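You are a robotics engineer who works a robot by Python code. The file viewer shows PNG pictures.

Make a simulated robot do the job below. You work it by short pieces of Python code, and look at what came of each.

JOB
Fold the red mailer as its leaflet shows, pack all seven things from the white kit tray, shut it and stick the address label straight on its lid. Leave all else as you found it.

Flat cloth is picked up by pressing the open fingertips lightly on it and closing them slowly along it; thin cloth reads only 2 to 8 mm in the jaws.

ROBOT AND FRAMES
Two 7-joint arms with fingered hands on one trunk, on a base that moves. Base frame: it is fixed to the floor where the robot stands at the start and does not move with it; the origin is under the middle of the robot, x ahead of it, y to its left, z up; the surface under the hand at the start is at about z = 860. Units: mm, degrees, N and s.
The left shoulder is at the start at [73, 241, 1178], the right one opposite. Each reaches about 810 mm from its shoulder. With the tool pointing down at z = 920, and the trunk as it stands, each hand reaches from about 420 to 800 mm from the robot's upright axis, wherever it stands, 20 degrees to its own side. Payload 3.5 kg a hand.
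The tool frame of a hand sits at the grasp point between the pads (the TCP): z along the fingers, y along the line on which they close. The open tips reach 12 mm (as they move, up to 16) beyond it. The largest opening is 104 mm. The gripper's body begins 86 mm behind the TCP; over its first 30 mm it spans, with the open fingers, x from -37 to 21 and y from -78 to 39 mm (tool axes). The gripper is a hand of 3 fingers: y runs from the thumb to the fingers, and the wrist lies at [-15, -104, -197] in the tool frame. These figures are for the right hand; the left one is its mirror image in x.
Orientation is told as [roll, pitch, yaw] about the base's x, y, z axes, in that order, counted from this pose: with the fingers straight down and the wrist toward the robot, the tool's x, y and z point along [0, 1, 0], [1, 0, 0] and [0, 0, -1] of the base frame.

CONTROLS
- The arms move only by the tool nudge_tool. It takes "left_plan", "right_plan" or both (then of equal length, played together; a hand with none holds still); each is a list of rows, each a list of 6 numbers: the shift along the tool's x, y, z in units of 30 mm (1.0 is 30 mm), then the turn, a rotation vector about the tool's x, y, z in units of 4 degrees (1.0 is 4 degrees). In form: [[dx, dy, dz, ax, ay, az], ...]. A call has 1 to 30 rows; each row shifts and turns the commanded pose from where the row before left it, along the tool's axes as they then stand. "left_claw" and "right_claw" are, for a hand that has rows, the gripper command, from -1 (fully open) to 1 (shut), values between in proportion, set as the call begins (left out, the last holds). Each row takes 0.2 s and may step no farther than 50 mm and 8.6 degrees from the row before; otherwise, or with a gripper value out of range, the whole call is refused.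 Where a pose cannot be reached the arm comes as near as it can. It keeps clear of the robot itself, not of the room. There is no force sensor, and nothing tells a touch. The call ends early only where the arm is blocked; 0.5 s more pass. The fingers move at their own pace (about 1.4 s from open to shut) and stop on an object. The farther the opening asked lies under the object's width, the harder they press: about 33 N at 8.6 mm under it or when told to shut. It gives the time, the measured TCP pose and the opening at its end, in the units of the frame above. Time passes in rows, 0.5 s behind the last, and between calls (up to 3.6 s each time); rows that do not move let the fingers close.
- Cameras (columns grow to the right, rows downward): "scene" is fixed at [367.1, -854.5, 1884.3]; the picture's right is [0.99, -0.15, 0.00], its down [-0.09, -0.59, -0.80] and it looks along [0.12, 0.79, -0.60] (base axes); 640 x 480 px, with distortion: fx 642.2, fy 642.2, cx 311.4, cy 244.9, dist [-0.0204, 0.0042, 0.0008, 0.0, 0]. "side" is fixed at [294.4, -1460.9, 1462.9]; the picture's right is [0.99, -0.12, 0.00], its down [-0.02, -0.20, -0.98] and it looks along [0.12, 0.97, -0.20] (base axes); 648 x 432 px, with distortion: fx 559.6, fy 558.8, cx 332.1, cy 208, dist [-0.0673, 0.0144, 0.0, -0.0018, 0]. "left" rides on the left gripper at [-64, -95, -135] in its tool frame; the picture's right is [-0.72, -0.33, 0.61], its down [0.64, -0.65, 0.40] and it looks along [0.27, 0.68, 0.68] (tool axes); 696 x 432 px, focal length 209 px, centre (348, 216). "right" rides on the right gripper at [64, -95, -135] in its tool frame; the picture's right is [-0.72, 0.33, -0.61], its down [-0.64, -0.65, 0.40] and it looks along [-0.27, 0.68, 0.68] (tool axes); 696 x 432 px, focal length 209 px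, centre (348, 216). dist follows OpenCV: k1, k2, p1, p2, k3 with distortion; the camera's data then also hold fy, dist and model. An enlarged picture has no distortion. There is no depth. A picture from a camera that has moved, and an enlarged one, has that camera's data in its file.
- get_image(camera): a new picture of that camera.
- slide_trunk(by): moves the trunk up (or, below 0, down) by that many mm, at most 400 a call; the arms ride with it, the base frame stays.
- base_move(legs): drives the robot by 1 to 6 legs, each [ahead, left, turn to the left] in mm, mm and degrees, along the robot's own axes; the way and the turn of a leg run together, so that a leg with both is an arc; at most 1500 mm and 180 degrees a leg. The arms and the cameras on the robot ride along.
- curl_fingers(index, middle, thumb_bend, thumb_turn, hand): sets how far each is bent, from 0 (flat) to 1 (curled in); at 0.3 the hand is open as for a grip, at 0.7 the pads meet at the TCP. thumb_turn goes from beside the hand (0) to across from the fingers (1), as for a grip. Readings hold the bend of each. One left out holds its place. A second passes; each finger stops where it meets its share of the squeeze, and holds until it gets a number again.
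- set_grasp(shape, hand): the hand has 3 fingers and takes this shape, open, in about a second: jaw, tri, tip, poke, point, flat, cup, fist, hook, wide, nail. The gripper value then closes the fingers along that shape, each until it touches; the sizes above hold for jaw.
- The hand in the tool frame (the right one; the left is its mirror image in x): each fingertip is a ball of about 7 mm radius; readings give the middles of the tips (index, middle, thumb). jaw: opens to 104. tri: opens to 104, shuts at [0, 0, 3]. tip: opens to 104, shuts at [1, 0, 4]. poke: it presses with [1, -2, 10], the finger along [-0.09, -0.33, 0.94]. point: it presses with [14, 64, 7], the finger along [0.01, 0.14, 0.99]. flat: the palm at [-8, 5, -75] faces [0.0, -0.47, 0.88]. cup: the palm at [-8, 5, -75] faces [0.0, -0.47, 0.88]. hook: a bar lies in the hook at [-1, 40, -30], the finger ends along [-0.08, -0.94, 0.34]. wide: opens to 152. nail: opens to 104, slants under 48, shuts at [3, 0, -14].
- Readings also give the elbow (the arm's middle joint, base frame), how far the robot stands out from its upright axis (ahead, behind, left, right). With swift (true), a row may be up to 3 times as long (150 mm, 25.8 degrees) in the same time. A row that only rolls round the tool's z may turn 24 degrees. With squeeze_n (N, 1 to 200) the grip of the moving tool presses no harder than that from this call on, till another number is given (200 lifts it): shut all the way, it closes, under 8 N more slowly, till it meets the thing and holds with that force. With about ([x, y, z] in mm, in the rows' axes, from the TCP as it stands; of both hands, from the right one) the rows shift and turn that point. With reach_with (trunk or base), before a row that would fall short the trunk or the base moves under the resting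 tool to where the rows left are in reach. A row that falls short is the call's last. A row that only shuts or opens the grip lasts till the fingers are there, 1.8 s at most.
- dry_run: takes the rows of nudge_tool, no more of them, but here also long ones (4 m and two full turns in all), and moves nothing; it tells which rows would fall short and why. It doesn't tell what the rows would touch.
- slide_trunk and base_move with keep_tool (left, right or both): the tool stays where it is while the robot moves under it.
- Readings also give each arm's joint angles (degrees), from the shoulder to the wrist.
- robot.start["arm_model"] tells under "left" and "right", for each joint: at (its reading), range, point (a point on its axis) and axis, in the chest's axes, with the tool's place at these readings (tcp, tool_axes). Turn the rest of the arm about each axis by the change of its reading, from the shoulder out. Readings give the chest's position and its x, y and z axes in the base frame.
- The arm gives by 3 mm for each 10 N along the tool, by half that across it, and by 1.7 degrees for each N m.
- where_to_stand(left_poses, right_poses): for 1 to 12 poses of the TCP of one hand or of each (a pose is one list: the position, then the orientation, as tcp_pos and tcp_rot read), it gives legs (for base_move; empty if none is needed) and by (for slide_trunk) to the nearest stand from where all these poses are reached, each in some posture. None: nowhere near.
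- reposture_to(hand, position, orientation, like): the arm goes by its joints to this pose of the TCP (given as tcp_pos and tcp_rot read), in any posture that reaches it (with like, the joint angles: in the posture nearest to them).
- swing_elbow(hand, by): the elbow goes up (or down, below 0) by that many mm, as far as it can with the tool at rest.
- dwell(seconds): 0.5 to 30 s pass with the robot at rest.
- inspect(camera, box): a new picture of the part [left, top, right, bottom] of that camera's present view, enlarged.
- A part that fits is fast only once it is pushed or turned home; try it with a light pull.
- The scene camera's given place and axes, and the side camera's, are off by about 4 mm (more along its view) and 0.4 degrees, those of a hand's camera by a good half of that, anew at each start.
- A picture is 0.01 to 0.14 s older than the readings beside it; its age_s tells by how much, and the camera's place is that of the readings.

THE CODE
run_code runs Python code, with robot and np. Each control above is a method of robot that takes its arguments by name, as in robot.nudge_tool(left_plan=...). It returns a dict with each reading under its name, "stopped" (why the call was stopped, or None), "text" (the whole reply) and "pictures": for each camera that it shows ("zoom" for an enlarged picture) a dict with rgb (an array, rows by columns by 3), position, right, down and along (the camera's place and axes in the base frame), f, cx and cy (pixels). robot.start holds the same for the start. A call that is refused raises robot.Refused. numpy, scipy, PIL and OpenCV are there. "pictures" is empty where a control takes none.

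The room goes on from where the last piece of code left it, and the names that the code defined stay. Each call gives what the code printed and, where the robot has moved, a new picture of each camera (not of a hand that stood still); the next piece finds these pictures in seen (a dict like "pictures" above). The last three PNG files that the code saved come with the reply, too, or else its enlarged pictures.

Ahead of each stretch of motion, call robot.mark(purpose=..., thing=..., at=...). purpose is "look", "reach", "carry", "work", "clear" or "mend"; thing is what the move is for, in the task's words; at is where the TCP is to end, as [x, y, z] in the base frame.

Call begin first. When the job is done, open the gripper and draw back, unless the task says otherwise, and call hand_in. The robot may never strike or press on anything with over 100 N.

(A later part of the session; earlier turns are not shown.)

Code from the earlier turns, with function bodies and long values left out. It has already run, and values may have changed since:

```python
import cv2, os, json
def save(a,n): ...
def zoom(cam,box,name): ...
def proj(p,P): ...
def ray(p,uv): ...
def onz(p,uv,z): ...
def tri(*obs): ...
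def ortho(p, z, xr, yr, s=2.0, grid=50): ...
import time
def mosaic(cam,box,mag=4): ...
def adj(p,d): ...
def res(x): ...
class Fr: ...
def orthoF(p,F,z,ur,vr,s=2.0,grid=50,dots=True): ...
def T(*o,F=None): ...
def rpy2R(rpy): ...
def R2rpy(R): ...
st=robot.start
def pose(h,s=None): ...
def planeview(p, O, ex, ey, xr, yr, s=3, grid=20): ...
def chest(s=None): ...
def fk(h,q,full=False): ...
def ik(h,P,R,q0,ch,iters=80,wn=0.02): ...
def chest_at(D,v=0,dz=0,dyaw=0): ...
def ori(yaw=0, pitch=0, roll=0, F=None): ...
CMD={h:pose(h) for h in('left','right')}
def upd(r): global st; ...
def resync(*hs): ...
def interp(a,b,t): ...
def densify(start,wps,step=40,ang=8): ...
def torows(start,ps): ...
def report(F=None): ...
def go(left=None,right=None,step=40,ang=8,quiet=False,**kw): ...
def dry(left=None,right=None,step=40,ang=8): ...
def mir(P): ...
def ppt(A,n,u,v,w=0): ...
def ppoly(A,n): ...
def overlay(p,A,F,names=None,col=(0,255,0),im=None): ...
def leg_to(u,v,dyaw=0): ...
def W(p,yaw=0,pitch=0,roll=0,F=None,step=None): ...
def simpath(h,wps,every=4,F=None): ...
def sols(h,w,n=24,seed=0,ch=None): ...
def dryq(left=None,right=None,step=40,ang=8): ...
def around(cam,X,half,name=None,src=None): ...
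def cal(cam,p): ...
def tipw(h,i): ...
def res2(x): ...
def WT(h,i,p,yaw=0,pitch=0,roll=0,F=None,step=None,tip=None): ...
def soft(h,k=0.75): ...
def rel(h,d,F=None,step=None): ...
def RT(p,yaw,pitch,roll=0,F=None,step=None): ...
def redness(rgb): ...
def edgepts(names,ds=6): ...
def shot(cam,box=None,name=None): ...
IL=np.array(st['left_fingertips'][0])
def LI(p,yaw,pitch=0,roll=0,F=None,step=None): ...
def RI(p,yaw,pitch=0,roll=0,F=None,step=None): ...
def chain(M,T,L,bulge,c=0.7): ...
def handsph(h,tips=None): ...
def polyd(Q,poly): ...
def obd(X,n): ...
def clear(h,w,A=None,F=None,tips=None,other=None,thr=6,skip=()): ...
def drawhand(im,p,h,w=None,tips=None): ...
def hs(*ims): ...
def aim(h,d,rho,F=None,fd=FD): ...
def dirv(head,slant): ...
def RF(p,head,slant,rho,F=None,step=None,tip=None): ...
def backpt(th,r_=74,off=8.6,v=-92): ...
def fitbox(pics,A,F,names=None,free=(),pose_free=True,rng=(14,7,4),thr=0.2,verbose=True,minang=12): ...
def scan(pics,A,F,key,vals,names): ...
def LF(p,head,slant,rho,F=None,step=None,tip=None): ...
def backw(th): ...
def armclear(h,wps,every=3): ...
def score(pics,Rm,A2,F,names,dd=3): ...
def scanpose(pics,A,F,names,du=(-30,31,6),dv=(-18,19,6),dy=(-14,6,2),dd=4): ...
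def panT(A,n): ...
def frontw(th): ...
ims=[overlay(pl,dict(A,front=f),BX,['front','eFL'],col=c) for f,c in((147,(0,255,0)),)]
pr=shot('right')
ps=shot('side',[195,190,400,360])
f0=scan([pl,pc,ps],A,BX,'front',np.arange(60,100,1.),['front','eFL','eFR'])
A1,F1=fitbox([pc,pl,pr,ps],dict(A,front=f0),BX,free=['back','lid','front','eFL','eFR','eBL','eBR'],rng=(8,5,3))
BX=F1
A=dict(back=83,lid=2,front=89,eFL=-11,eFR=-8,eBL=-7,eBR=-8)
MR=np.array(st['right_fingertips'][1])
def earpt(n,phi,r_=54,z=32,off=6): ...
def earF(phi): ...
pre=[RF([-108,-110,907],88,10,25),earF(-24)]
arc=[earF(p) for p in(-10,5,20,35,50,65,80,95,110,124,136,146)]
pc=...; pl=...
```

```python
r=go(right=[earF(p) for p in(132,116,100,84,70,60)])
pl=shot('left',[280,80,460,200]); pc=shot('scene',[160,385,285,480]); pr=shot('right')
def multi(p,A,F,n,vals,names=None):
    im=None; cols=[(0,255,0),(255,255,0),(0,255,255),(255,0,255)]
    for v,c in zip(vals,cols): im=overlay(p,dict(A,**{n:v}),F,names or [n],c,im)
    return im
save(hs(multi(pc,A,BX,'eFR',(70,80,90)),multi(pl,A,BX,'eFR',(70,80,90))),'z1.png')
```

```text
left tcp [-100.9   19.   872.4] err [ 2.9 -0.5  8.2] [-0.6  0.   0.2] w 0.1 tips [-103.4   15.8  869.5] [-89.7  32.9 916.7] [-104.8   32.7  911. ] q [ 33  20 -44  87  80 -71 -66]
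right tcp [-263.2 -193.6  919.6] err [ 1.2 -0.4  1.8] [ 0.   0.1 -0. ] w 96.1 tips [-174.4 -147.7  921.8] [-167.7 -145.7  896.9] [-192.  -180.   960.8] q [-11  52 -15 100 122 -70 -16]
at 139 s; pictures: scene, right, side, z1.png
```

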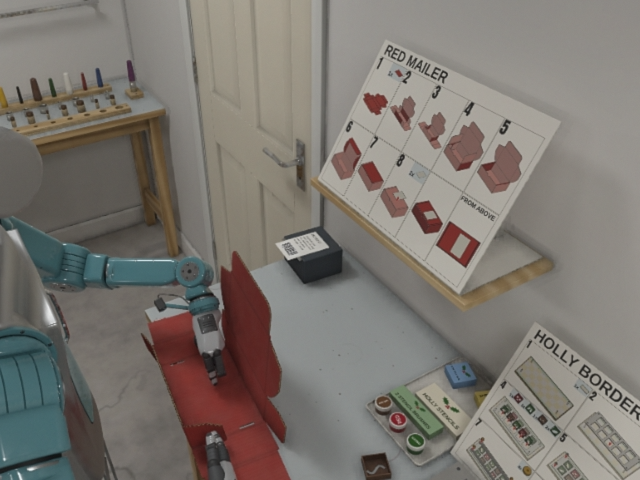

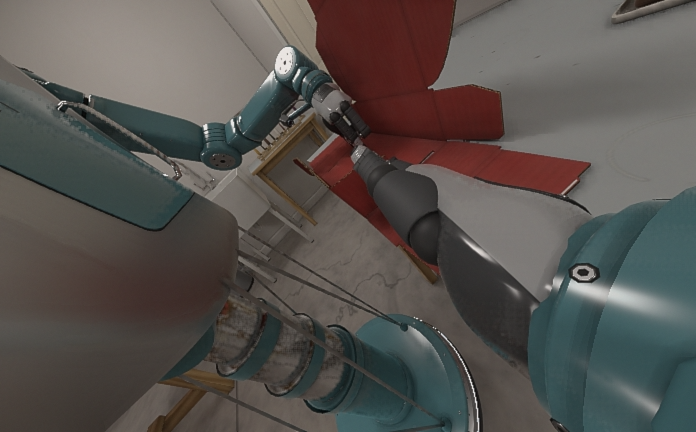

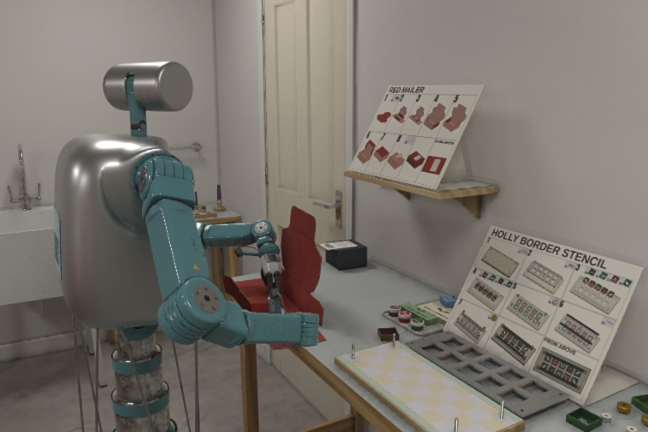

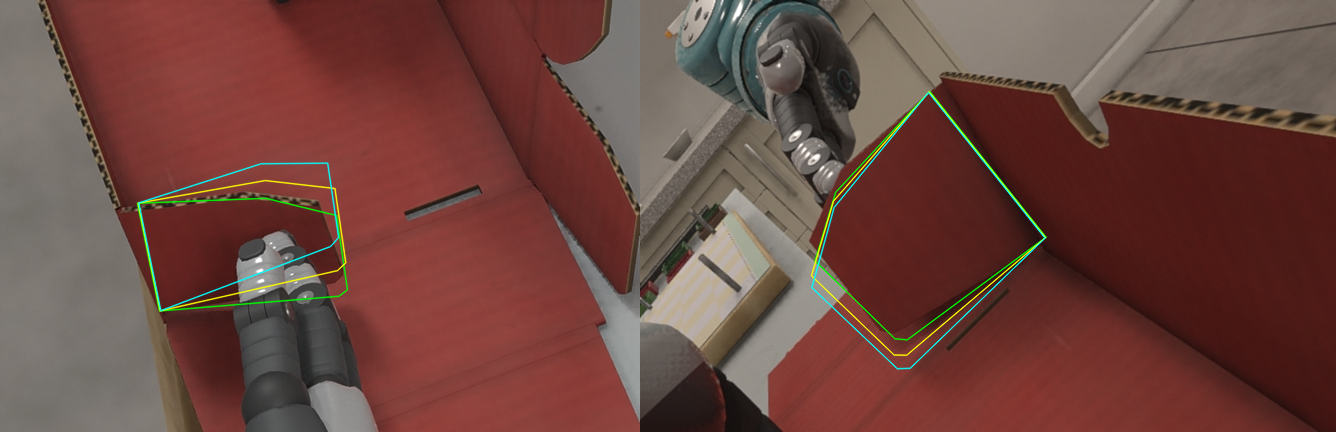

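```python
A['front']=86
def earF(phi): return RF(earpt('eFR',phi),np.interp(phi,[0,90,150],[86,90,97]),17,5)
for ph in(150,165,172): print(ph,clear('right',earF(ph),dict(A,eFR=ph),thr=5,other=(pose('left'),)))
r=go(right=[earF(p) for p in(76,94,112,130,145,157,165,170)]); print(st['right_fingertips'],BX.l(tipw('right',1)))
r=upd(robot.dwell(seconds=3))
pl=shot('left',[300,90,460,200]); pc=shot('scene',[160,395,270,480])
save(hs(multi(pc,dict(A,front=82),BX,'eFR',(150,160,170),['front','eFR']),multi(pl,dict(A,front=82),BX,'eFR',(150,160,170),['front','eFR'])),'z1.png')
r=go(right=[earF(p) for p in(160,145,128,110,94,80,70)])
pl=shot('left',[280,80,460,200]); pc=shot('scene',[160,385,285,480]); pr=shot('right')
save(hs(multi(pc,A,BX,'eFR',(80,90,100),['front','eFR']),multi(pl,A,BX,'eFR',(80,90,100),['front','eFR'])),'z2.png')
```

```text
150 eFR/idx2:-1 eFR/mid2:1
165 eFR/idx1:4 eFR/idx2:-2 eFR/mid2:1
172 eFR/idx1:1 eFR/idx2:-3 eFR/mid2:1
left tcp [-100.9   19.   872.4] err [ 2.9 -0.5  8.2] [-0.5 -0.   0.2] w 0.1 tips [-103.4   15.8  869.5] [-89.7  32.8 916.8] [-104.8   32.6  911. ] q [ 33  20 -44  87  79 -71 -66]
right tcp [-271.9 -117.1  919.5] err [0.3 0.4 1.3] [-0.2 -0.1  0.1] w 96.1 tips [-190.8  -58.7  921.8] [-185.5  -54.7  898. ] [-203.6  -93.   960.8] q [  0  45 -28 104 112 -68  -8]
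[[12.0, 96.2, -24.5], [-10.0, 106.4, -19.7], [40.2, 56.3, -46.5]] [-58.2 -59.4 898. ]
left tcp [-101.    19.1  872.4] err [ 2.8 -0.5  8.2] [-0.6  0.   0.2] w 0.1 tips [-103.5   15.8  869.5] [-89.8  32.9 916.7] [-104.9   32.8  911. ] q [ 33  20 -44  87  80 -71 -66]
right tcp [-257.9 -187.4  922.2] err [ 1.7 -0.9  1.9] [-0.4  0.3  0.1] w 96.1 tips [-169.5 -140.6  923.8] [-163.5 -137.3  898. ] [-186.7 -172.8  963. ] q [ -9  52 -16 101 122 -69 -15]
at 146 s; pictures: scene, right, side, z1.png, z2.png
```

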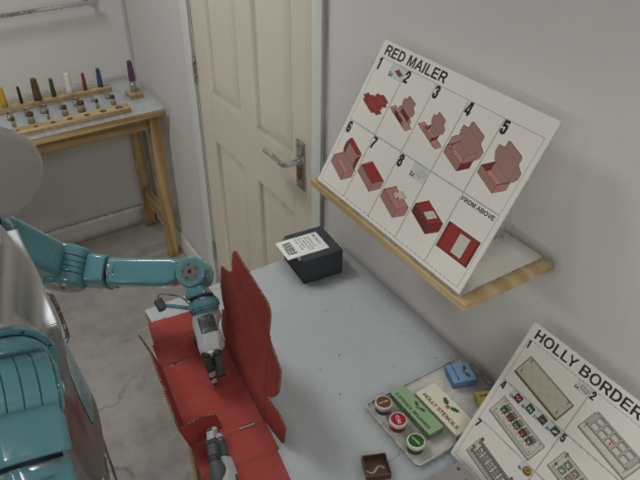

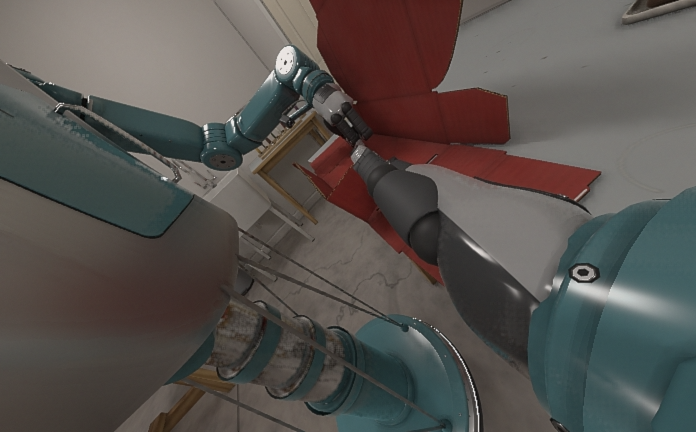

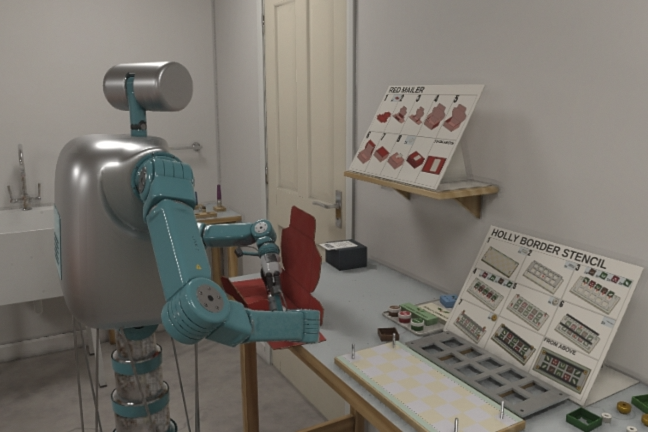

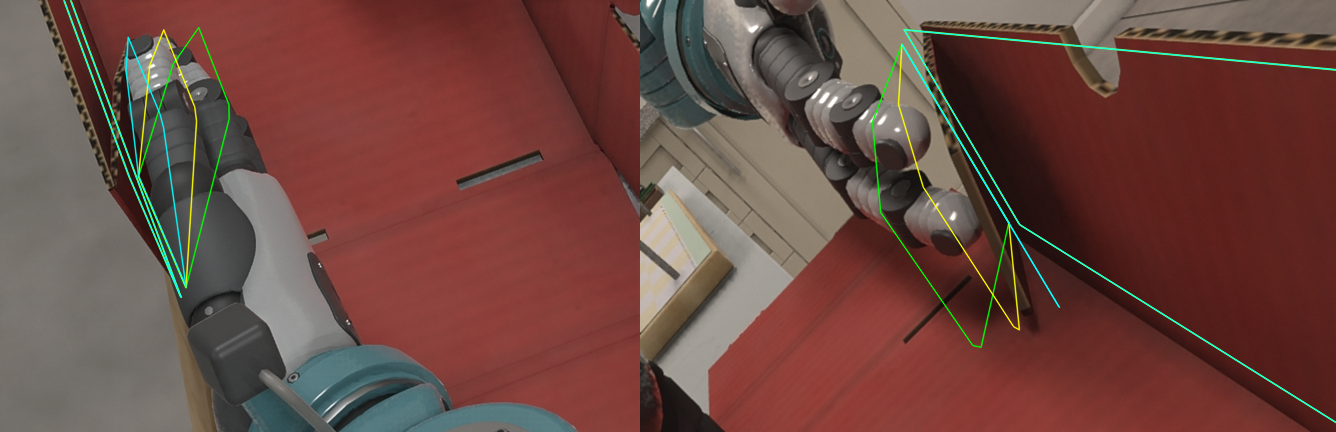

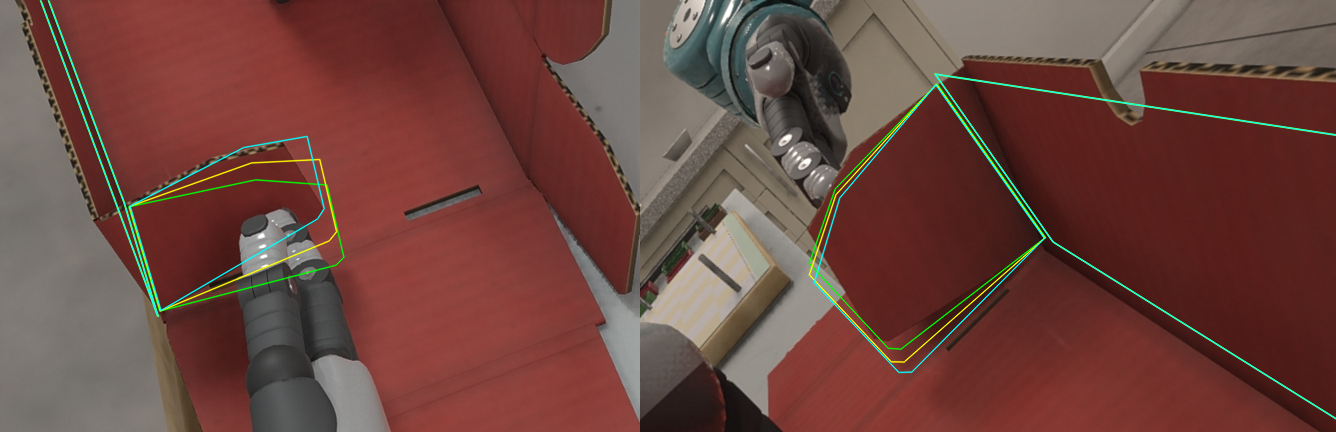

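```python
A.update(front=75,eFR=88)
def earB(phi): return RF(earpt('eBR',phi,54,19,6.5),np.interp(phi,[0,90,150],[92,88,83]),21,np.interp(phi,[0,90,160],[-25,0,18]))
pre=[RF([10,-195,893],88,20,0),RF([85,-205,886],90,21,-20),earB(-27)]
for w in densify(CMD['right'],pre): 
    c=clear('right',w,A,thr=6)
    if c: print('>',c)
for ph in(-8,20,50,90,120,145,165): print(ph,clear('right',earB(ph),dict(A,eBR=ph),thr=5,other=(pose('left'),)))
arc=[earB(p) for p in(-10,6,23,40,57,74,91,108,124,139,151,160,167)]
print(armclear('right',pre+arc))
if dryq(right=pre+arc):
    robot.mark(purpose="work",thing="back right ear of the red mailer",at=[float(v) for v in arc[-1][0]])
    r=go(right=pre+arc); print(st['right_fingertips'],BX.l(tipw('right',1)))
    r=upd(robot.dwell(seconds=3))
    pc=shot('scene',[190,365,310,455]); pr=shot('right')
    save(hs(multi(pc,A,BX,'eBR',(150,160,170),['back','eBR']),multi(pr,A,BX,'eBR',(150,160,170),['back','eBR'])),'z1.png')
    r=go(right=[earB(p) for p in(157,142,126,110,94,80,68)])
    pc=shot('scene',[160,370,300,480]); pr=shot('right'); ps=shot('side',[195,190,400,360]); pl=shot('left')
    A1,F1=fitbox([pc,pl,pr,ps],A,BX,names=['tuck','lid','flapL','flapR','front','inL','inR'],free=['back','front'],rng=(20,10,4))
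    save(hs(multi(pc,A1,F1,'eBR',(80,90,100),['back','front','eBR']),multi(pr,A1,F1,'eBR',(80,90,100),['back','eBR'])),'z2.png')
```

```text
> eBR/idx2:4 eBR/mid2:1
-8 eBR/idx1:0 eBR/idx2:0 eBR/mid1:-4 eBR/mid2:-4
20 eBR/idx2:2 eBR/mid1:4 eBR/mid2:0
50 eBR/idx2:0 eBR/mid2:0
90 eBR/idx2:1 eBR/mid2:-1
120 eBR/mid2:-2
145 eBR/mid2:-2
165 eBR/mid2:-2
(25, 'bolt2', 7)
every row is in reach
left tcp [-101.1   19.2  872.4] err [ 2.7 -0.4  8.2] [-0.5 -0.   0.2] w 0.1 tips [-103.6   15.9  869.5] [-89.9  33.  916.8] [-105.    32.8  911. ] q [ 33  20 -44  87  80 -71 -66]
right tcp [-168.5 -116.   895.6] err [ 2.3 -1.1  3. ] [-0.2 -0.1  0.2] w 96.1 tips [-80.5 -71.  910.6] [-73.2 -70.5 887.4] [-106.5  -98.5  948.5] q [  9  40 -27  95 105 -62 -10]
[[12.0, 96.2, -24.5], [-10.0, 104.0, -17.7], [40.2, 56.3, -46.5]] [ 55.3 -61.9 887.4]
left tcp [-101.1   19.   872.4] err [ 2.7 -0.6  8.2] [-0.5 -0.   0.2] w 0.1 tips [-103.5   15.7  869.5] [-89.9  32.7 916.8] [-105.    32.6  911. ] q [ 33  20 -44  87  80 -71 -66]
right tcp [-196.5 -188.   932.1] err [0.9 0.1 2.8] [-0.1 -0.2  0.2] w 96.1 tips [-106.7 -147.2  915.6] [-106.8 -145.1  891.3] [-118.3 -176.8  958.7] q [  6  49 -23  92 121 -73   0]
n [15, 53, 85, 76] med 0.45 centre [-121.2   -2.4] dyaw -6.61 {'back': 81.6, 'front': 78.7}
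at 157 s; pictures: scene, right, side, z1.png, z2.png
```

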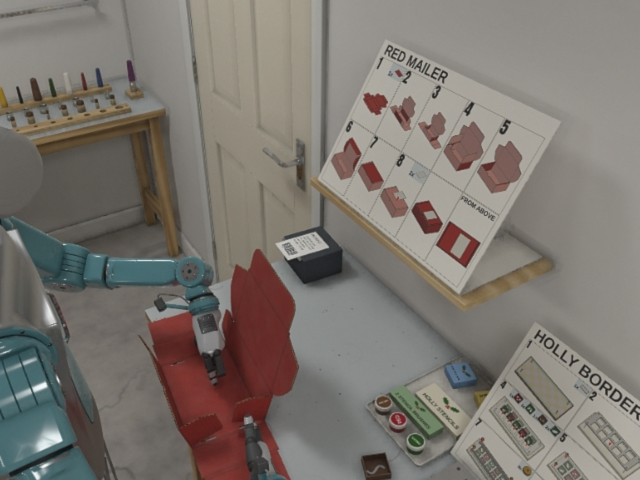

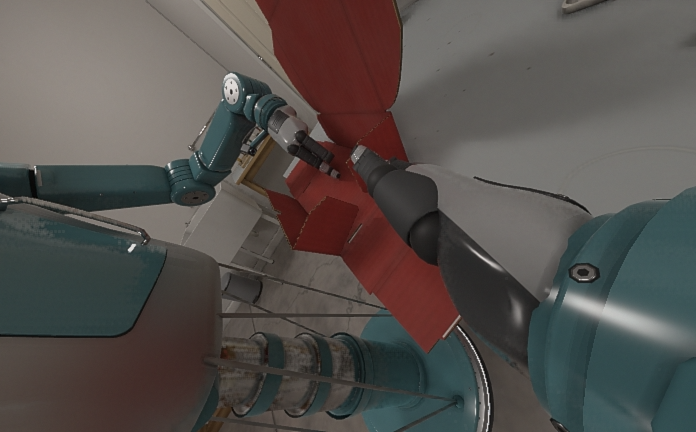

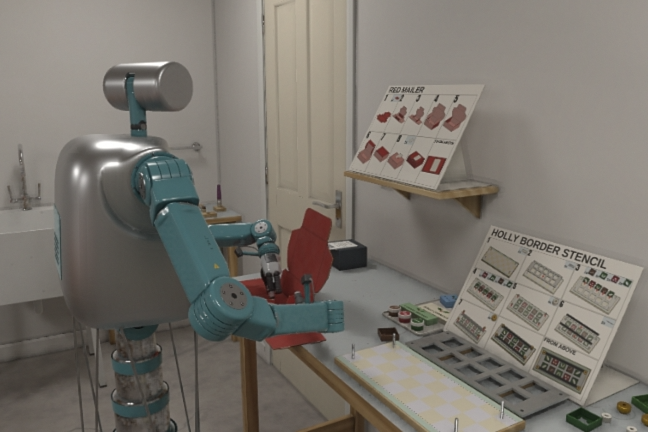

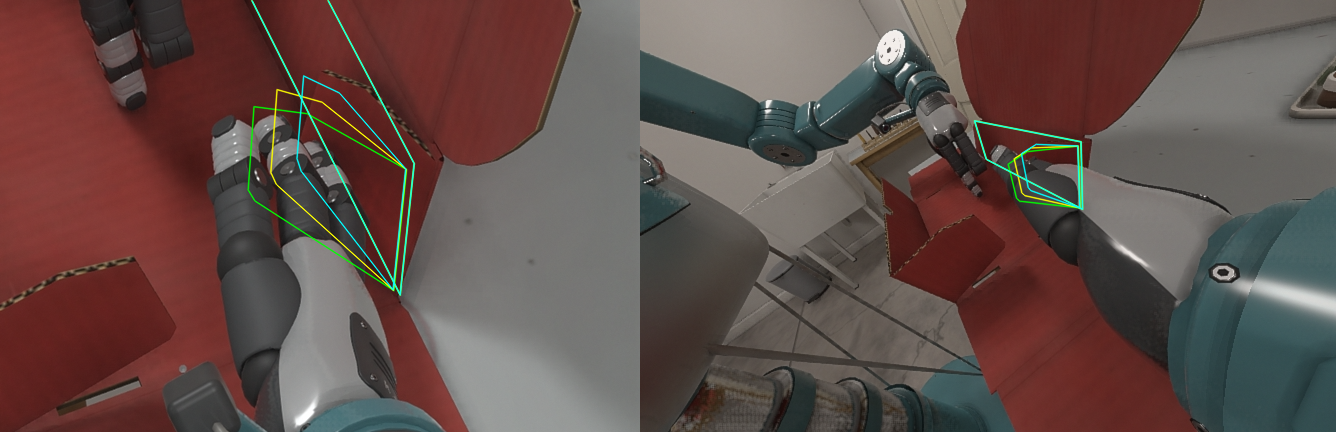

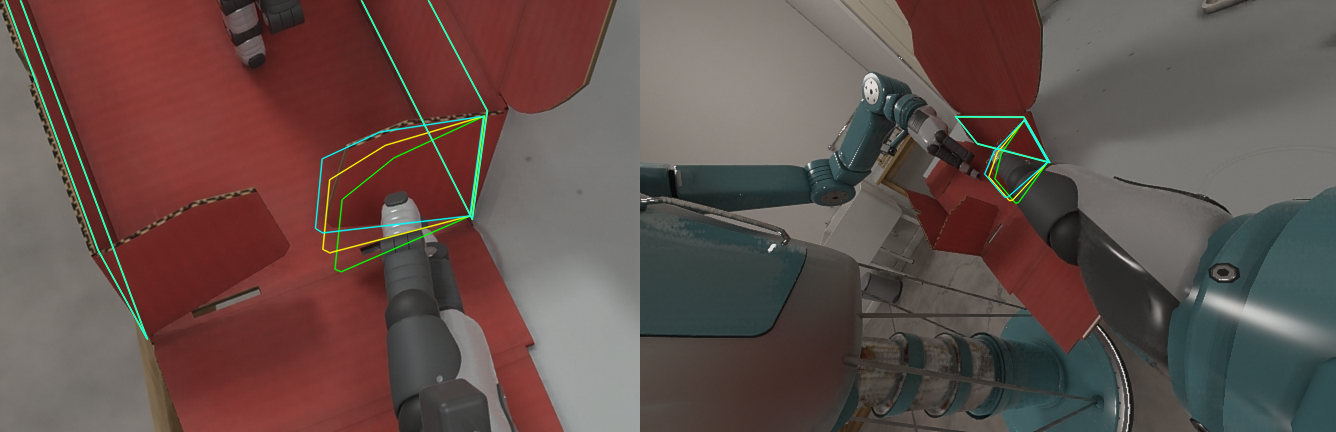

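```python
from scipy.optimize import minimize
b0=scan([pc,ps,pr],A,BX,'back',np.arange(55,95,1.),['tuck','flapL','flapR']); print(b0)
A1,F1=fitbox([pc,pl,pr,ps],dict(A,back=b0,front=76),BX,names=['tuck','lid','flapL','flapR','front','inL','inR'],free=['back','front'],rng=(6,4))
BX=F1; A.update(back=A1['back'],front=A1['front'],eBR=90)
def jawtips(w,h='right'):
    y=w/2+7.3; t=np.array([[6.3,y-.5,np.interp(w,[0,52,104],[4,4,3])],[-11,y,3.8],[0,-y-.5,np.interp(w,[0,104],[3,1.8])]])
    return t if h=='right' else t*[-1,1,1]
def chain2(a):
    P=[np.zeros(2)]; S=[]; t=0
    for L,x in zip((69,7,67.5),a):
        t+=x; d=np.array([-np.cos(t),np.sin(t)]); n=np.array([-np.sin(t),-np.cos(t)])
        S.append((P[-1]+1.5*n,P[-1]+L*d+1.5*n,n)); P.append(P[-1]+L*d)
    return np.array(P),S
def hand2(fx,fz,pitch,w):
    X,r_,nm=handsph('right',jawtips(w)); m=~np.isin(nm,['cam']); X=X[m]-jawtips(w)[1]; p=np.radians(pitch)
    return np.c_[fx+X[:,1]*np.cos(p)+X[:,2]*np.sin(p),fz+X[:,1]*np.sin(p)-X[:,2]*np.cos(p)],r_[m],nm[m]
def segd(C,a,b):
    ab=b-a; t=np.clip((C-a)@ab/(ab@ab),0,1); return np.linalg.norm(C-a-t[:,None]*ab,axis=1)
def spring(x,k): 
    y=np.radians(75); return np.where(abs(x)<y,.5*k*x*x,k*y*(abs(x)-y/2))+0.13*k*x
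def simroll(keys,show=None):
    a=np.zeros(3); frames=[]; keys=np.array(keys,float)
    for i in range(len(keys)-1):
        for t in np.linspace(0,1,9)[1:]:
            C,r_,nm=hand2(*(keys[i]*(1-t)+keys[i+1]*t))
            def E(a):
                P,S=chain2(a); e=spring(a,np.array([300,285,285.])).sum()
                for s in S: e+=0.5*3*(np.maximum(r_+1.5-segd(C,s[0],s[1]),0).max())**2*2
                e+=0.5*6*max(3-segd(np.array([[2,66.5]]),S[2][0],S[2][1])[0],0)**2
                return e
            a=minimize(E,a,method='L-BFGS-B',bounds=[(max(0,a[0]-.25),min(np.pi/2,a[0]+.25))]+[(max(0,x-.25),min(1.75,x+.25)) for x in a[1:]]).x
        P,S=chain2(a); con=[(j,nm[np.argmin(segd(C,s[0],s[1])-r_)],round(float((segd(C,s[0],s[1])-r_-1.5).min()),1)) for j,s in enumerate(S) if j!=1]
        print(keys[i+1],np.degrees(a).round(),[(c[0],str(c[1]),c[2]) for c in con]); frames.append((C,r_,S))
    if show:
        ims=[]
        for C,r_,S in frames:
            im=np.full((280,300,3),255,np.uint8); f=lambda p:(int(200+p[0]*1.1),int(190-p[1]*1.1))
            cv2.line(im,f((0,-1)),f((90,-1)),(200,0,0),3); cv2.line(im,f((2,3)),f((2,66)),(0,160,0),2)
            for s in S: cv2.line(im,f(s[0]),f(s[1]),(200,0,0),3)
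            for c,rr in zip(C,r_): cv2.circle(im,f(c),int(rr*1.1),(0,0,200),1)
            ims.append(im)
        while len(ims)%5: ims.append(ims[0]*0)
        save(np.vstack([np.hstack(ims[i:i+5]) for i in range(0,len(ims),5)]),show)
keys=[(-92,-52,60,52),(-92,-20,60,52),(-88,15,60,52),(-78,48,61,52),(-60,76,63,52),(-38,90,65,52),(-14,92,64,52),(8,94,55,52),(28,92,43,52),(44,84,30,52),(54,72,17,52),(56,56,5,52),(48,44,-4,43),(36,37,-9,31),(25,34,-12,20),(16,33,-14,11)]
simroll(keys,'z1.png')
```

```text
73.0
n [29, 83, 118, 163] med 0.71 centre [-121.9   -1.9] dyaw -6.51 {'back': 71.9, 'front': 79.4}
[-92. -20.  60.  52.] [14.  2.  1.] [(0, 'mid1', 24.9), (2, 'mid0', -0.2)]
[-88.  15.  60.  52.] [24.  8.  6.] [(0, 'mid2', 18.6), (2, 'mid0', -0.2)]
[-78.  48.  61.  52.] [4. 0. 0.] [(0, 'thb2', 35.7), (2, 'thb1', -0.1)]
[-60.  76.  63.  52.] [0. 0. 0.] [(0, 'thb2', 20.2), (2, 'thb1', 8.4)]
[-38.  90.  65.  52.] [0. 0. 0.] [(0, 'thb2', 22.3), (2, 'thb1', 20.5)]
[-14.  92.  64.  52.] [0. 0. 0.] [(0, 'thb1', 23.5), (2, 'thb1', 24.8)]
[ 8. 94. 55. 52.] [0. 0. 0.] [(0, 'thb2', 32.3), (2, 'thb1', 39.9)]
[28. 92. 43. 52.] [0. 0. 0.] [(0, 'thb2', 39.8), (2, 'thb1', 55.4)]
[44. 84. 30. 52.] [0. 0. 0.] [(0, 'thb2', 44.2), (2, 'thb1', 67.9)]
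[54. 72. 17. 52.] [0. 0. 0.] [(0, 'thb2', 46.2), (2, 'thb2', 76.1)]
[56. 56.  5. 52.] [0. 0. 0.] [(0, 'thb2', 44.0), (2, 'thb2', 74.9)]
[48. 44. -4. 43.] [0. 0. 0.] [(0, 'thb2', 41.8), (2, 'thb2', 74.4)]
[36. 37. -9. 31.] [0. 0. 0.] [(0, 'thb2', 37.9), (2, 'thb2', 72.5)]
[ 25.  34. -12.  20.] [0. 0. 0.] [(0, 'idx2', 34.5), (2, 'thb2', 71.0)]
[ 16.  33. -14.  11.] [0. 0. 0.] [(0, 'idx2', 29.2), (2, 'thb2', 69.8)]
at 157 s; pictures: z1.png
```

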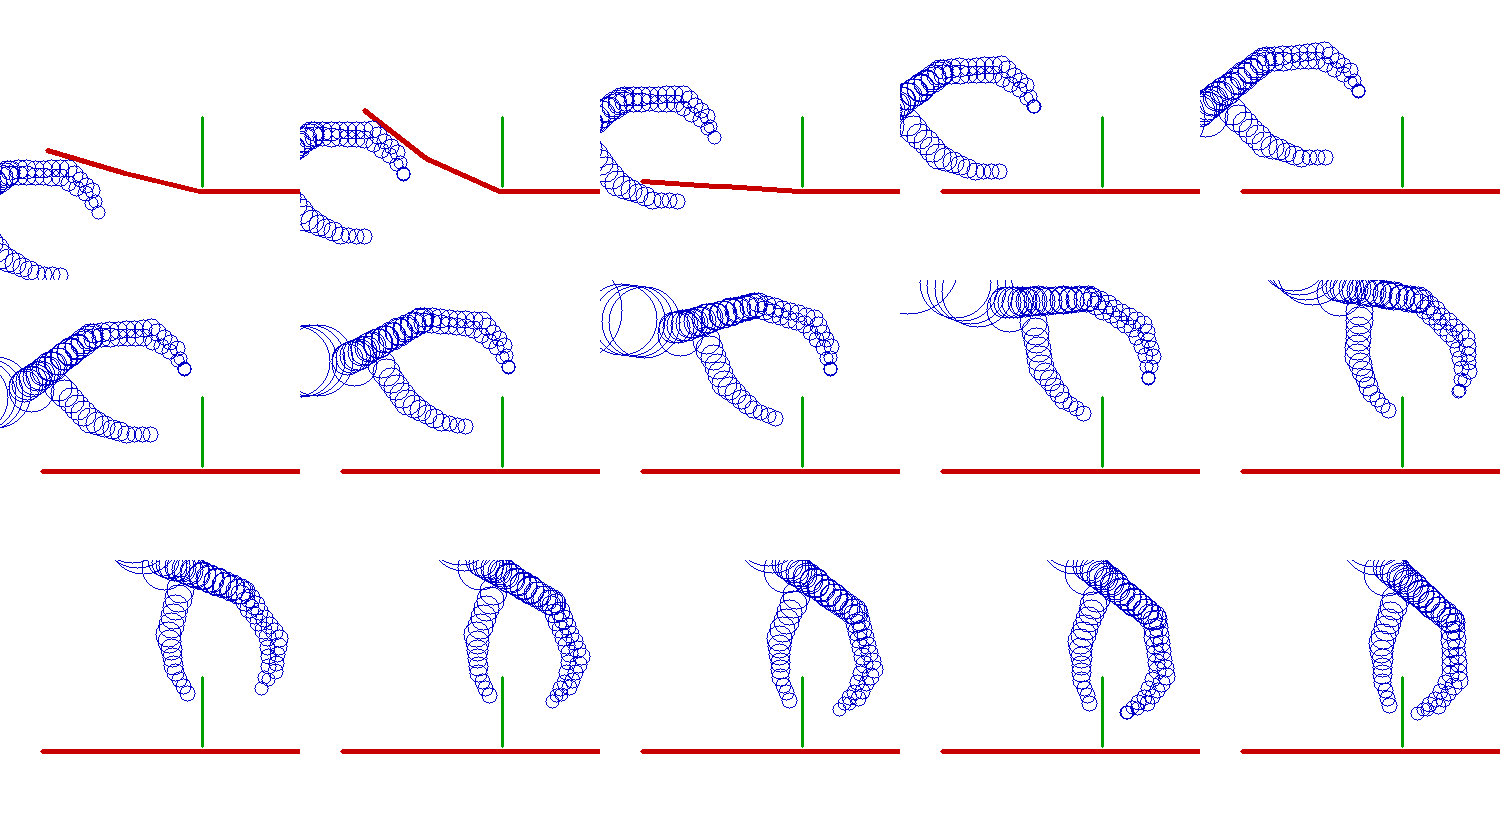

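```python
def simroll(keys,show=None,a0=(0,0,0),tipsf=None):
    a=np.radians(np.array(a0,float)); frames=[]; keys=np.array(keys,float); K=np.array([300,285,285.])
    for i in range(len(keys)-1):
        n=int(max(np.abs(keys[i+1]-keys[i]).max()/1.5,2))
        H0=hand2(*keys[i]); 
        for t in np.linspace(0,1,n+1)[1:]:
            C,r_,nm=hand2(*(keys[i]*(1-t)+keys[i+1]*t)); m=(np.hypot(C[:,0]+30,C[:,1]-50)<170); C,r_,nm=C[m],r_[m],nm[m]
            def E(a):
                P,S=chain2(a); e=spring(a,K).sum()
                for s in S: e+=0.5*8*(np.maximum(r_+1.5-segd(C,s[0],s[1]),0).max())**2
                e+=0.5*15*max(3-segd(np.array([[2,66.5]]),S[2][0],S[2][1])[0],0)**2
                return e
            a=minimize(E,a,method='L-BFGS-B',bounds=[(max(0,a[0]-.03),min(np.pi/2,a[0]+.03))]+[(max(0,x-.05),min(1.75,x+.05)) for x in a[1:]]).x
        P,S=chain2(a); con=[(j,nm[np.argmin(segd(C,s[0],s[1])-r_)],round(float((segd(C,s[0],s[1])-r_-1.5).min()),1)) for j,s in enumerate(S) if j!=1]
        print(keys[i+1],np.degrees(a).round(),[(c[0],str(c[1]),c[2]) for c in con]); frames.append((C,r_,S))
    if show:
        ims=[]
        for C,r_,S in frames:
            im=np.full((220,260,3),255,np.uint8); f=lambda p:(int(165+p[0]),int(165-p[1]))
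            cv2.line(im,f((0,-1)),f((90,-1)),(200,0,0),3); cv2.line(im,f((2,3)),f((2,66)),(0,160,0),2)
            for s in S: cv2.line(im,f(s[0]),f(s[1]),(200,0,0),3)
            for c,rr in zip(C,r_): cv2.circle(im,f(c),int(rr),(0,0,200),1)
            ims.append(im)
        while len(ims)%5: ims.append(ims[0]*0)
        save(np.vstack([np.hstack(ims[i:i+5]) for i in range(0,len(ims),5)]),show)
keys=[(-105,-52,55,52),(-105,-20,55,52),(-100,15,56,52),(-86,48,58,52),(-64,76,62,52),(-40,90,65,52),(-14,92,64,52),(8,94,55,52),(28,92,43,52),(44,84,30,52),(54,72,17,52),(56,56,5,52),(48,44,-4,43),(36,37,-9,31),(25,34,-12,20),(16,33,-14,11)]
t0=time.time(); simroll(keys,'z1.png'); print(time.time()-t0)
```

```text
[-105.  -20.   55.   52.] [13.  3.  1.] [(0, 'mid1', 34.6), (2, 'mid0', -0.1)]
[-100.   15.   56.   52.] [22.  8.  7.] [(0, 'mid2', 28.3), (2, 'mid0', -0.1)]
[-86.  48.  58.  52.] [35. 10.  7.] [(0, 'idx2', 21.7), (2, 'mid1', -0.3)]
[-64.  76.  62.  52.] [49. 14. 10.] [(0, 'idx2', 21.6), (2, 'mid2', -0.4)]
[-40.  90.  65.  52.] [65. 16. 10.] [(0, 'idx2', 20.7), (2, 'mid2', -0.5)]
[-14.  92.  64.  52.] [82. 14.  7.] [(0, 'idx2', 15.0), (2, 'idx2', -0.6)]
[ 8. 94. 55. 52.] [90. 27. 17.] [(0, 'idx2', 17.7), (2, 'idx2', -0.9)]
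[28. 92. 43. 52.] [84. 45. 36.] [(0, 'thb2', 6.7), (2, 'idx2', -0.8)]
[44. 84. 30. 52.] [85. 50. 44.] [(0, 'thb2', -0.4), (2, 'idx2', -0.7)]
[54. 72. 17. 52.] [89. 54. 49.] [(0, 'thb2', -0.5), (2, 'idx2', -0.7)]
[56. 56.  5. 52.] [89. 62. 57.] [(0, 'thb2', -0.7), (2, 'idx2', -0.8)]
[48. 44. -4. 43.] [90. 69. 65.] [(0, 'thb2', -1.0), (2, 'idx2', -0.9)]
[36. 37. -9. 31.] [89. 80. 71.] [(0, 'thb2', -1.5), (2, 'idx2', -1.1)]
[ 25.  34. -12.  20.] [89. 95. 70.] [(0, 'thb2', -2.1), (2, 'idx2', -1.3)]
[ 16.  33. -14.  11.] [ 88. 100.  78.] [(0, 'thb2', -2.5), (2, 'idx2', -1.4)]
10.82138991355896
at 157 s; pictures: z1.png
```

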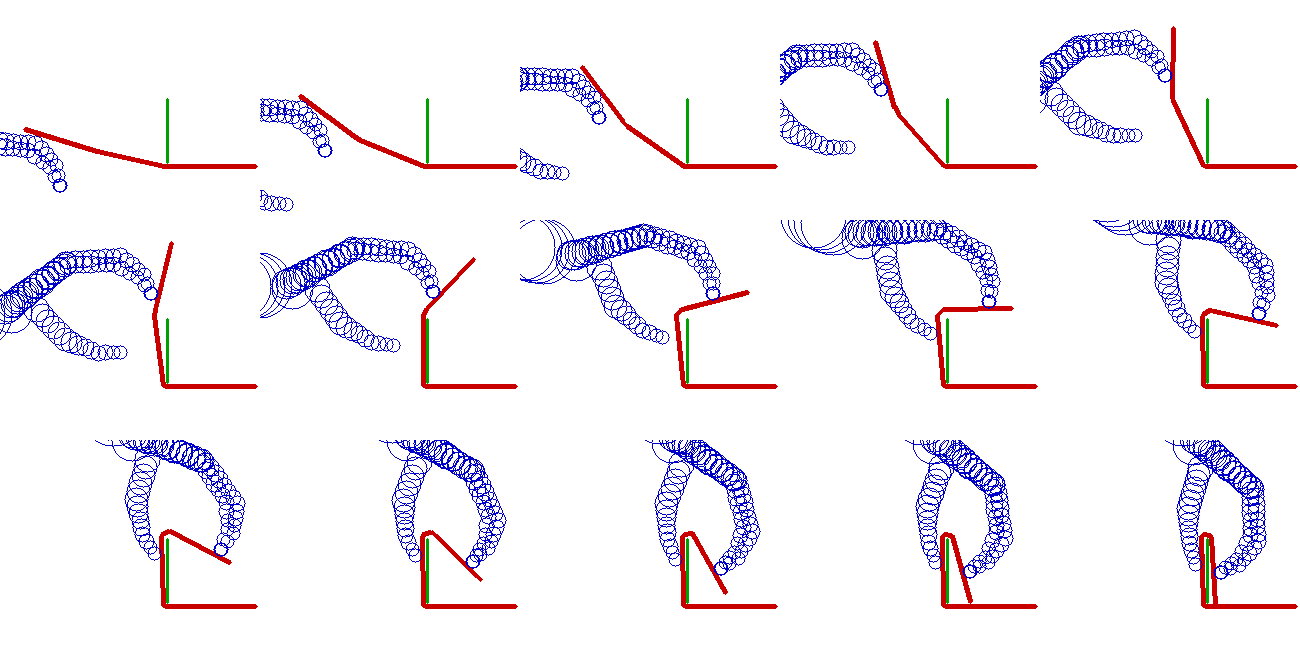

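```python
def wallw(n,th,r_=45,v=-80,off=6):
    p=ppt({n:th},n,(74.5+r_)*(1 if n=='back' else -1),v,-1.4-off)
    return RF(p,88 if n=='back' else 88,15,-35 if n=='back' else 28)
Rw=[RF([70,-150,886],89,20,-15),RF([112,-140,890],89,18,-30),wallw('back',58,v=-105),wallw('back',63)]
pushb=[wallw('back',t)+(8,) for t in(75,85,93)]
for w in densify(CMD['right'],Rw,step=15):
    c=clear('right',w,A,thr=5)
    if c: print('>',BX.l(w[0]+w[1]@MR),c)
print(clear('right',pushb[-1],dict(A,back=92),thr=5),'| L',clear('left',pose('left'),dict(A,back=93),thr=5,skip=('base',)))
A2=dict(A,back=84)
Rw2=[wallw('back',70),RF([104,-142,896],89,18,-30),RF([20,-150,900],88,18,-5),RF([-108,-145,902],88,16,20),wallw('front',62,v=-105),wallw('front',66)]
for w in densify(pushb[-1],Rw2,step=15)[1:]:
    c=clear('right',w,A2,thr=5)
    if c: print('>>',BX.l(w[0]+w[1]@MR),c)
pushf=[wallw('front',t)+(8,) for t in(78,87,95)]
print(armclear('right',Rw+pushb+Rw2+pushf)); dryq(right=Rw+pushb+Rw2+pushf)
```

```text
> [ 105.8 -105.   896.2] flapR/thb2:4
> [104.3 -92.5 897.5] back/mid1:3 back/mid2:4 eBR/mid1:5 flapR/thb1:-4 flapR/thb2:-4
> [102.8 -80.  898.8] back/idx1:4 back/mid1:-1 back/mid2:2 eBR/mid1:0 flapR/idx0:0 flapR/idx1:0 flapR/idx2:5 flapR/thb1:-10 flapR/thb2:-7 lid/idx1:5 lid/idx2:5
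back/mid1:-5 back/mid2:-4 eBR/mid1:-4 flapR/thb0:5 flapR/thb1:0 | L flapL/flange:-8 flapL/wrist:-26 lid/flange:-3 table/idx2:3
>> [ 98.2 -80.  902. ] back/mid1:5 flapR/thb1:2
(21, 'bolt2', 2)
every row is in reach
at 157 s; pictures: scene, side
```

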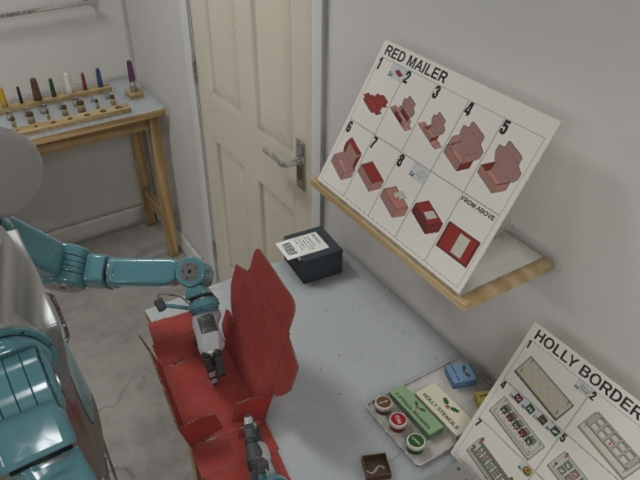

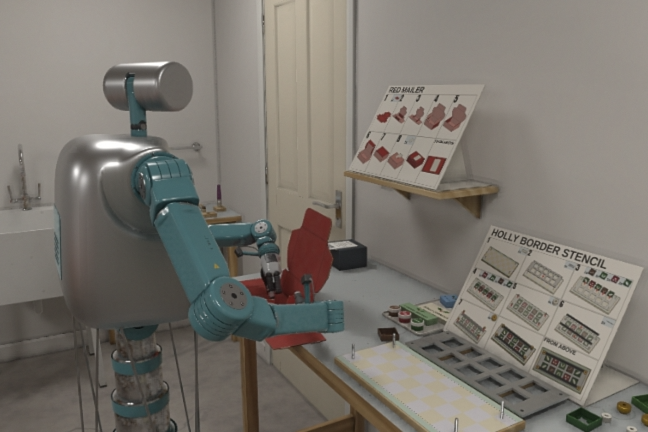

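```python
def wallw(n,th,r_=45,v=-84,off=7):
    p=ppt({n:th},n,(74.5+r_)*(1 if n=='back' else -1),v,-1.4-off)
    return RF(p,94 if n=='back' else 87,14,-58 if n=='back' else 28)
tipL=CMD['left'][0]+CMD['left'][1]@IL
Lh=LI(BX.l(tipL),-90,23,7,F=BX)
print(BX.l(tipL),clear('left',Lh,dict(A,back=92,front=92),thr=8,skip=('base',)))
Rw=[RF([70,-150,886],89,20,-20),RF([112,-140,888],91,18,-48),wallw('back',58,v=-105),wallw('back',62)]
pushb=[wallw('back',t)+(8,) for t in(75,85,93)]
for w in densify(CMD['right'],Rw,step=15):
    c=clear('right',w,A,thr=3)
    if c: print('>',BX.l(w[0]+w[1]@MR),c)
Rw2=[wallw('back',70),RF([104,-142,896],90,18,-40),RF([20,-150,900],88,19,-5),RF([-108,-145,902],88,16,20),wallw('front',62,v=-105),wallw('front',66)]
print(armclear('right',Rw+pushb+Rw2))
robot.mark(purpose="work",thing="back and front walls of the red mailer, set upright",at=[float(v) for v in pushb[-1][0]])
r=go(left=[Lh],right=Rw+pushb,ang=7)
pr=shot('right'); ps=shot('side',[195,190,400,360]); pc=shot('scene',[140,230,400,480])
A1,F1=fitbox([pc,pr,ps],dict(A,back=90),BX,names=['tuck','lid','flapL','flapR','inL','inR'],free=['back','lid'],rng=(15,6,4))
r=go(right=Rw2+[wallw('front',t)+(8,) for t in(78,87,95)]+[wallw('front',72)])
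pr=shot('right'); ps=shot('side',[195,190,400,360]); pc=shot('scene',[130,230,390,480]); pl=shot('left')
A1,F1=fitbox([pc,pr,ps,pl],dict(A,back=84,front=88),BX,names=['tuck','lid','flapL','flapR','inL','inR','front'],free=['back','lid','front'],rng=(15,6,4))
pc2=shot('scene',[160,370,300,480])
save(hs(overlay(pc2,A1,F1,['back','front','eBR','eFR','outR']),overlay(pl,A1,F1,['back','front','eBR','eFR','outR'])),'z1.png')
```

```text
[ 13.5  22.4 861.5] eFL/cam:8 table/idx2:-5
(22, 'bolt2', 2)
left tcp [-104.1   20.   870.9] err [ 0.  -0.1  6.7] [-0.6 -0.4  0.4] w 0.1 tips [-106.1   16.2  868.4] [-98.3  41.7 913.1] [-112.7   39.7  906. ] q [ 25  22 -39  90  85 -63 -78]
right tcp [ -89.8 -137.2 1002.4] err [-1.8  0.4  2.4] [-0.1  0.1  0.1] w 96.1 tips [ -34.3 -101.9  927. ] [-51.6 -95.  909.8] [ -17.5 -139.8  961. ] q [ 24  39 -32  77 132 -76  48]
n [33, 56, 141] med 0.55 centre [-120.9   -2.9] dyaw -6.72 {'back': 92.4, 'lid': -0.2}
left tcp [-104.1   20.   871. ] err [-0.  -0.2  6.8] [-0.6 -0.4  0.4] w 0.1 tips [-106.2   16.1  868.5] [-98.3  41.6 913.2] [-112.7   39.6  906.1] q [ 25  22 -39  90  85 -63 -78]
right tcp [-319.8 -131.2  890.7] err [-0.1 -0.4  2.1] [ 0.1 -0.   0.1] w 96.1 tips [-242.6  -78.1  925.6] [-227.9  -75.   905.2] [-271.1 -112.2  955.6] q [-22  46 -15 112 111 -59 -36]
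n [136, 68, 155, 28] med 0.66 centre [-121.1   -3. ] dyaw -6.78 {'back': 86.6, 'lid': -0.4, 'front': 88.3}
at 164 s; pictures: scene, right, left, side, z1.png
```

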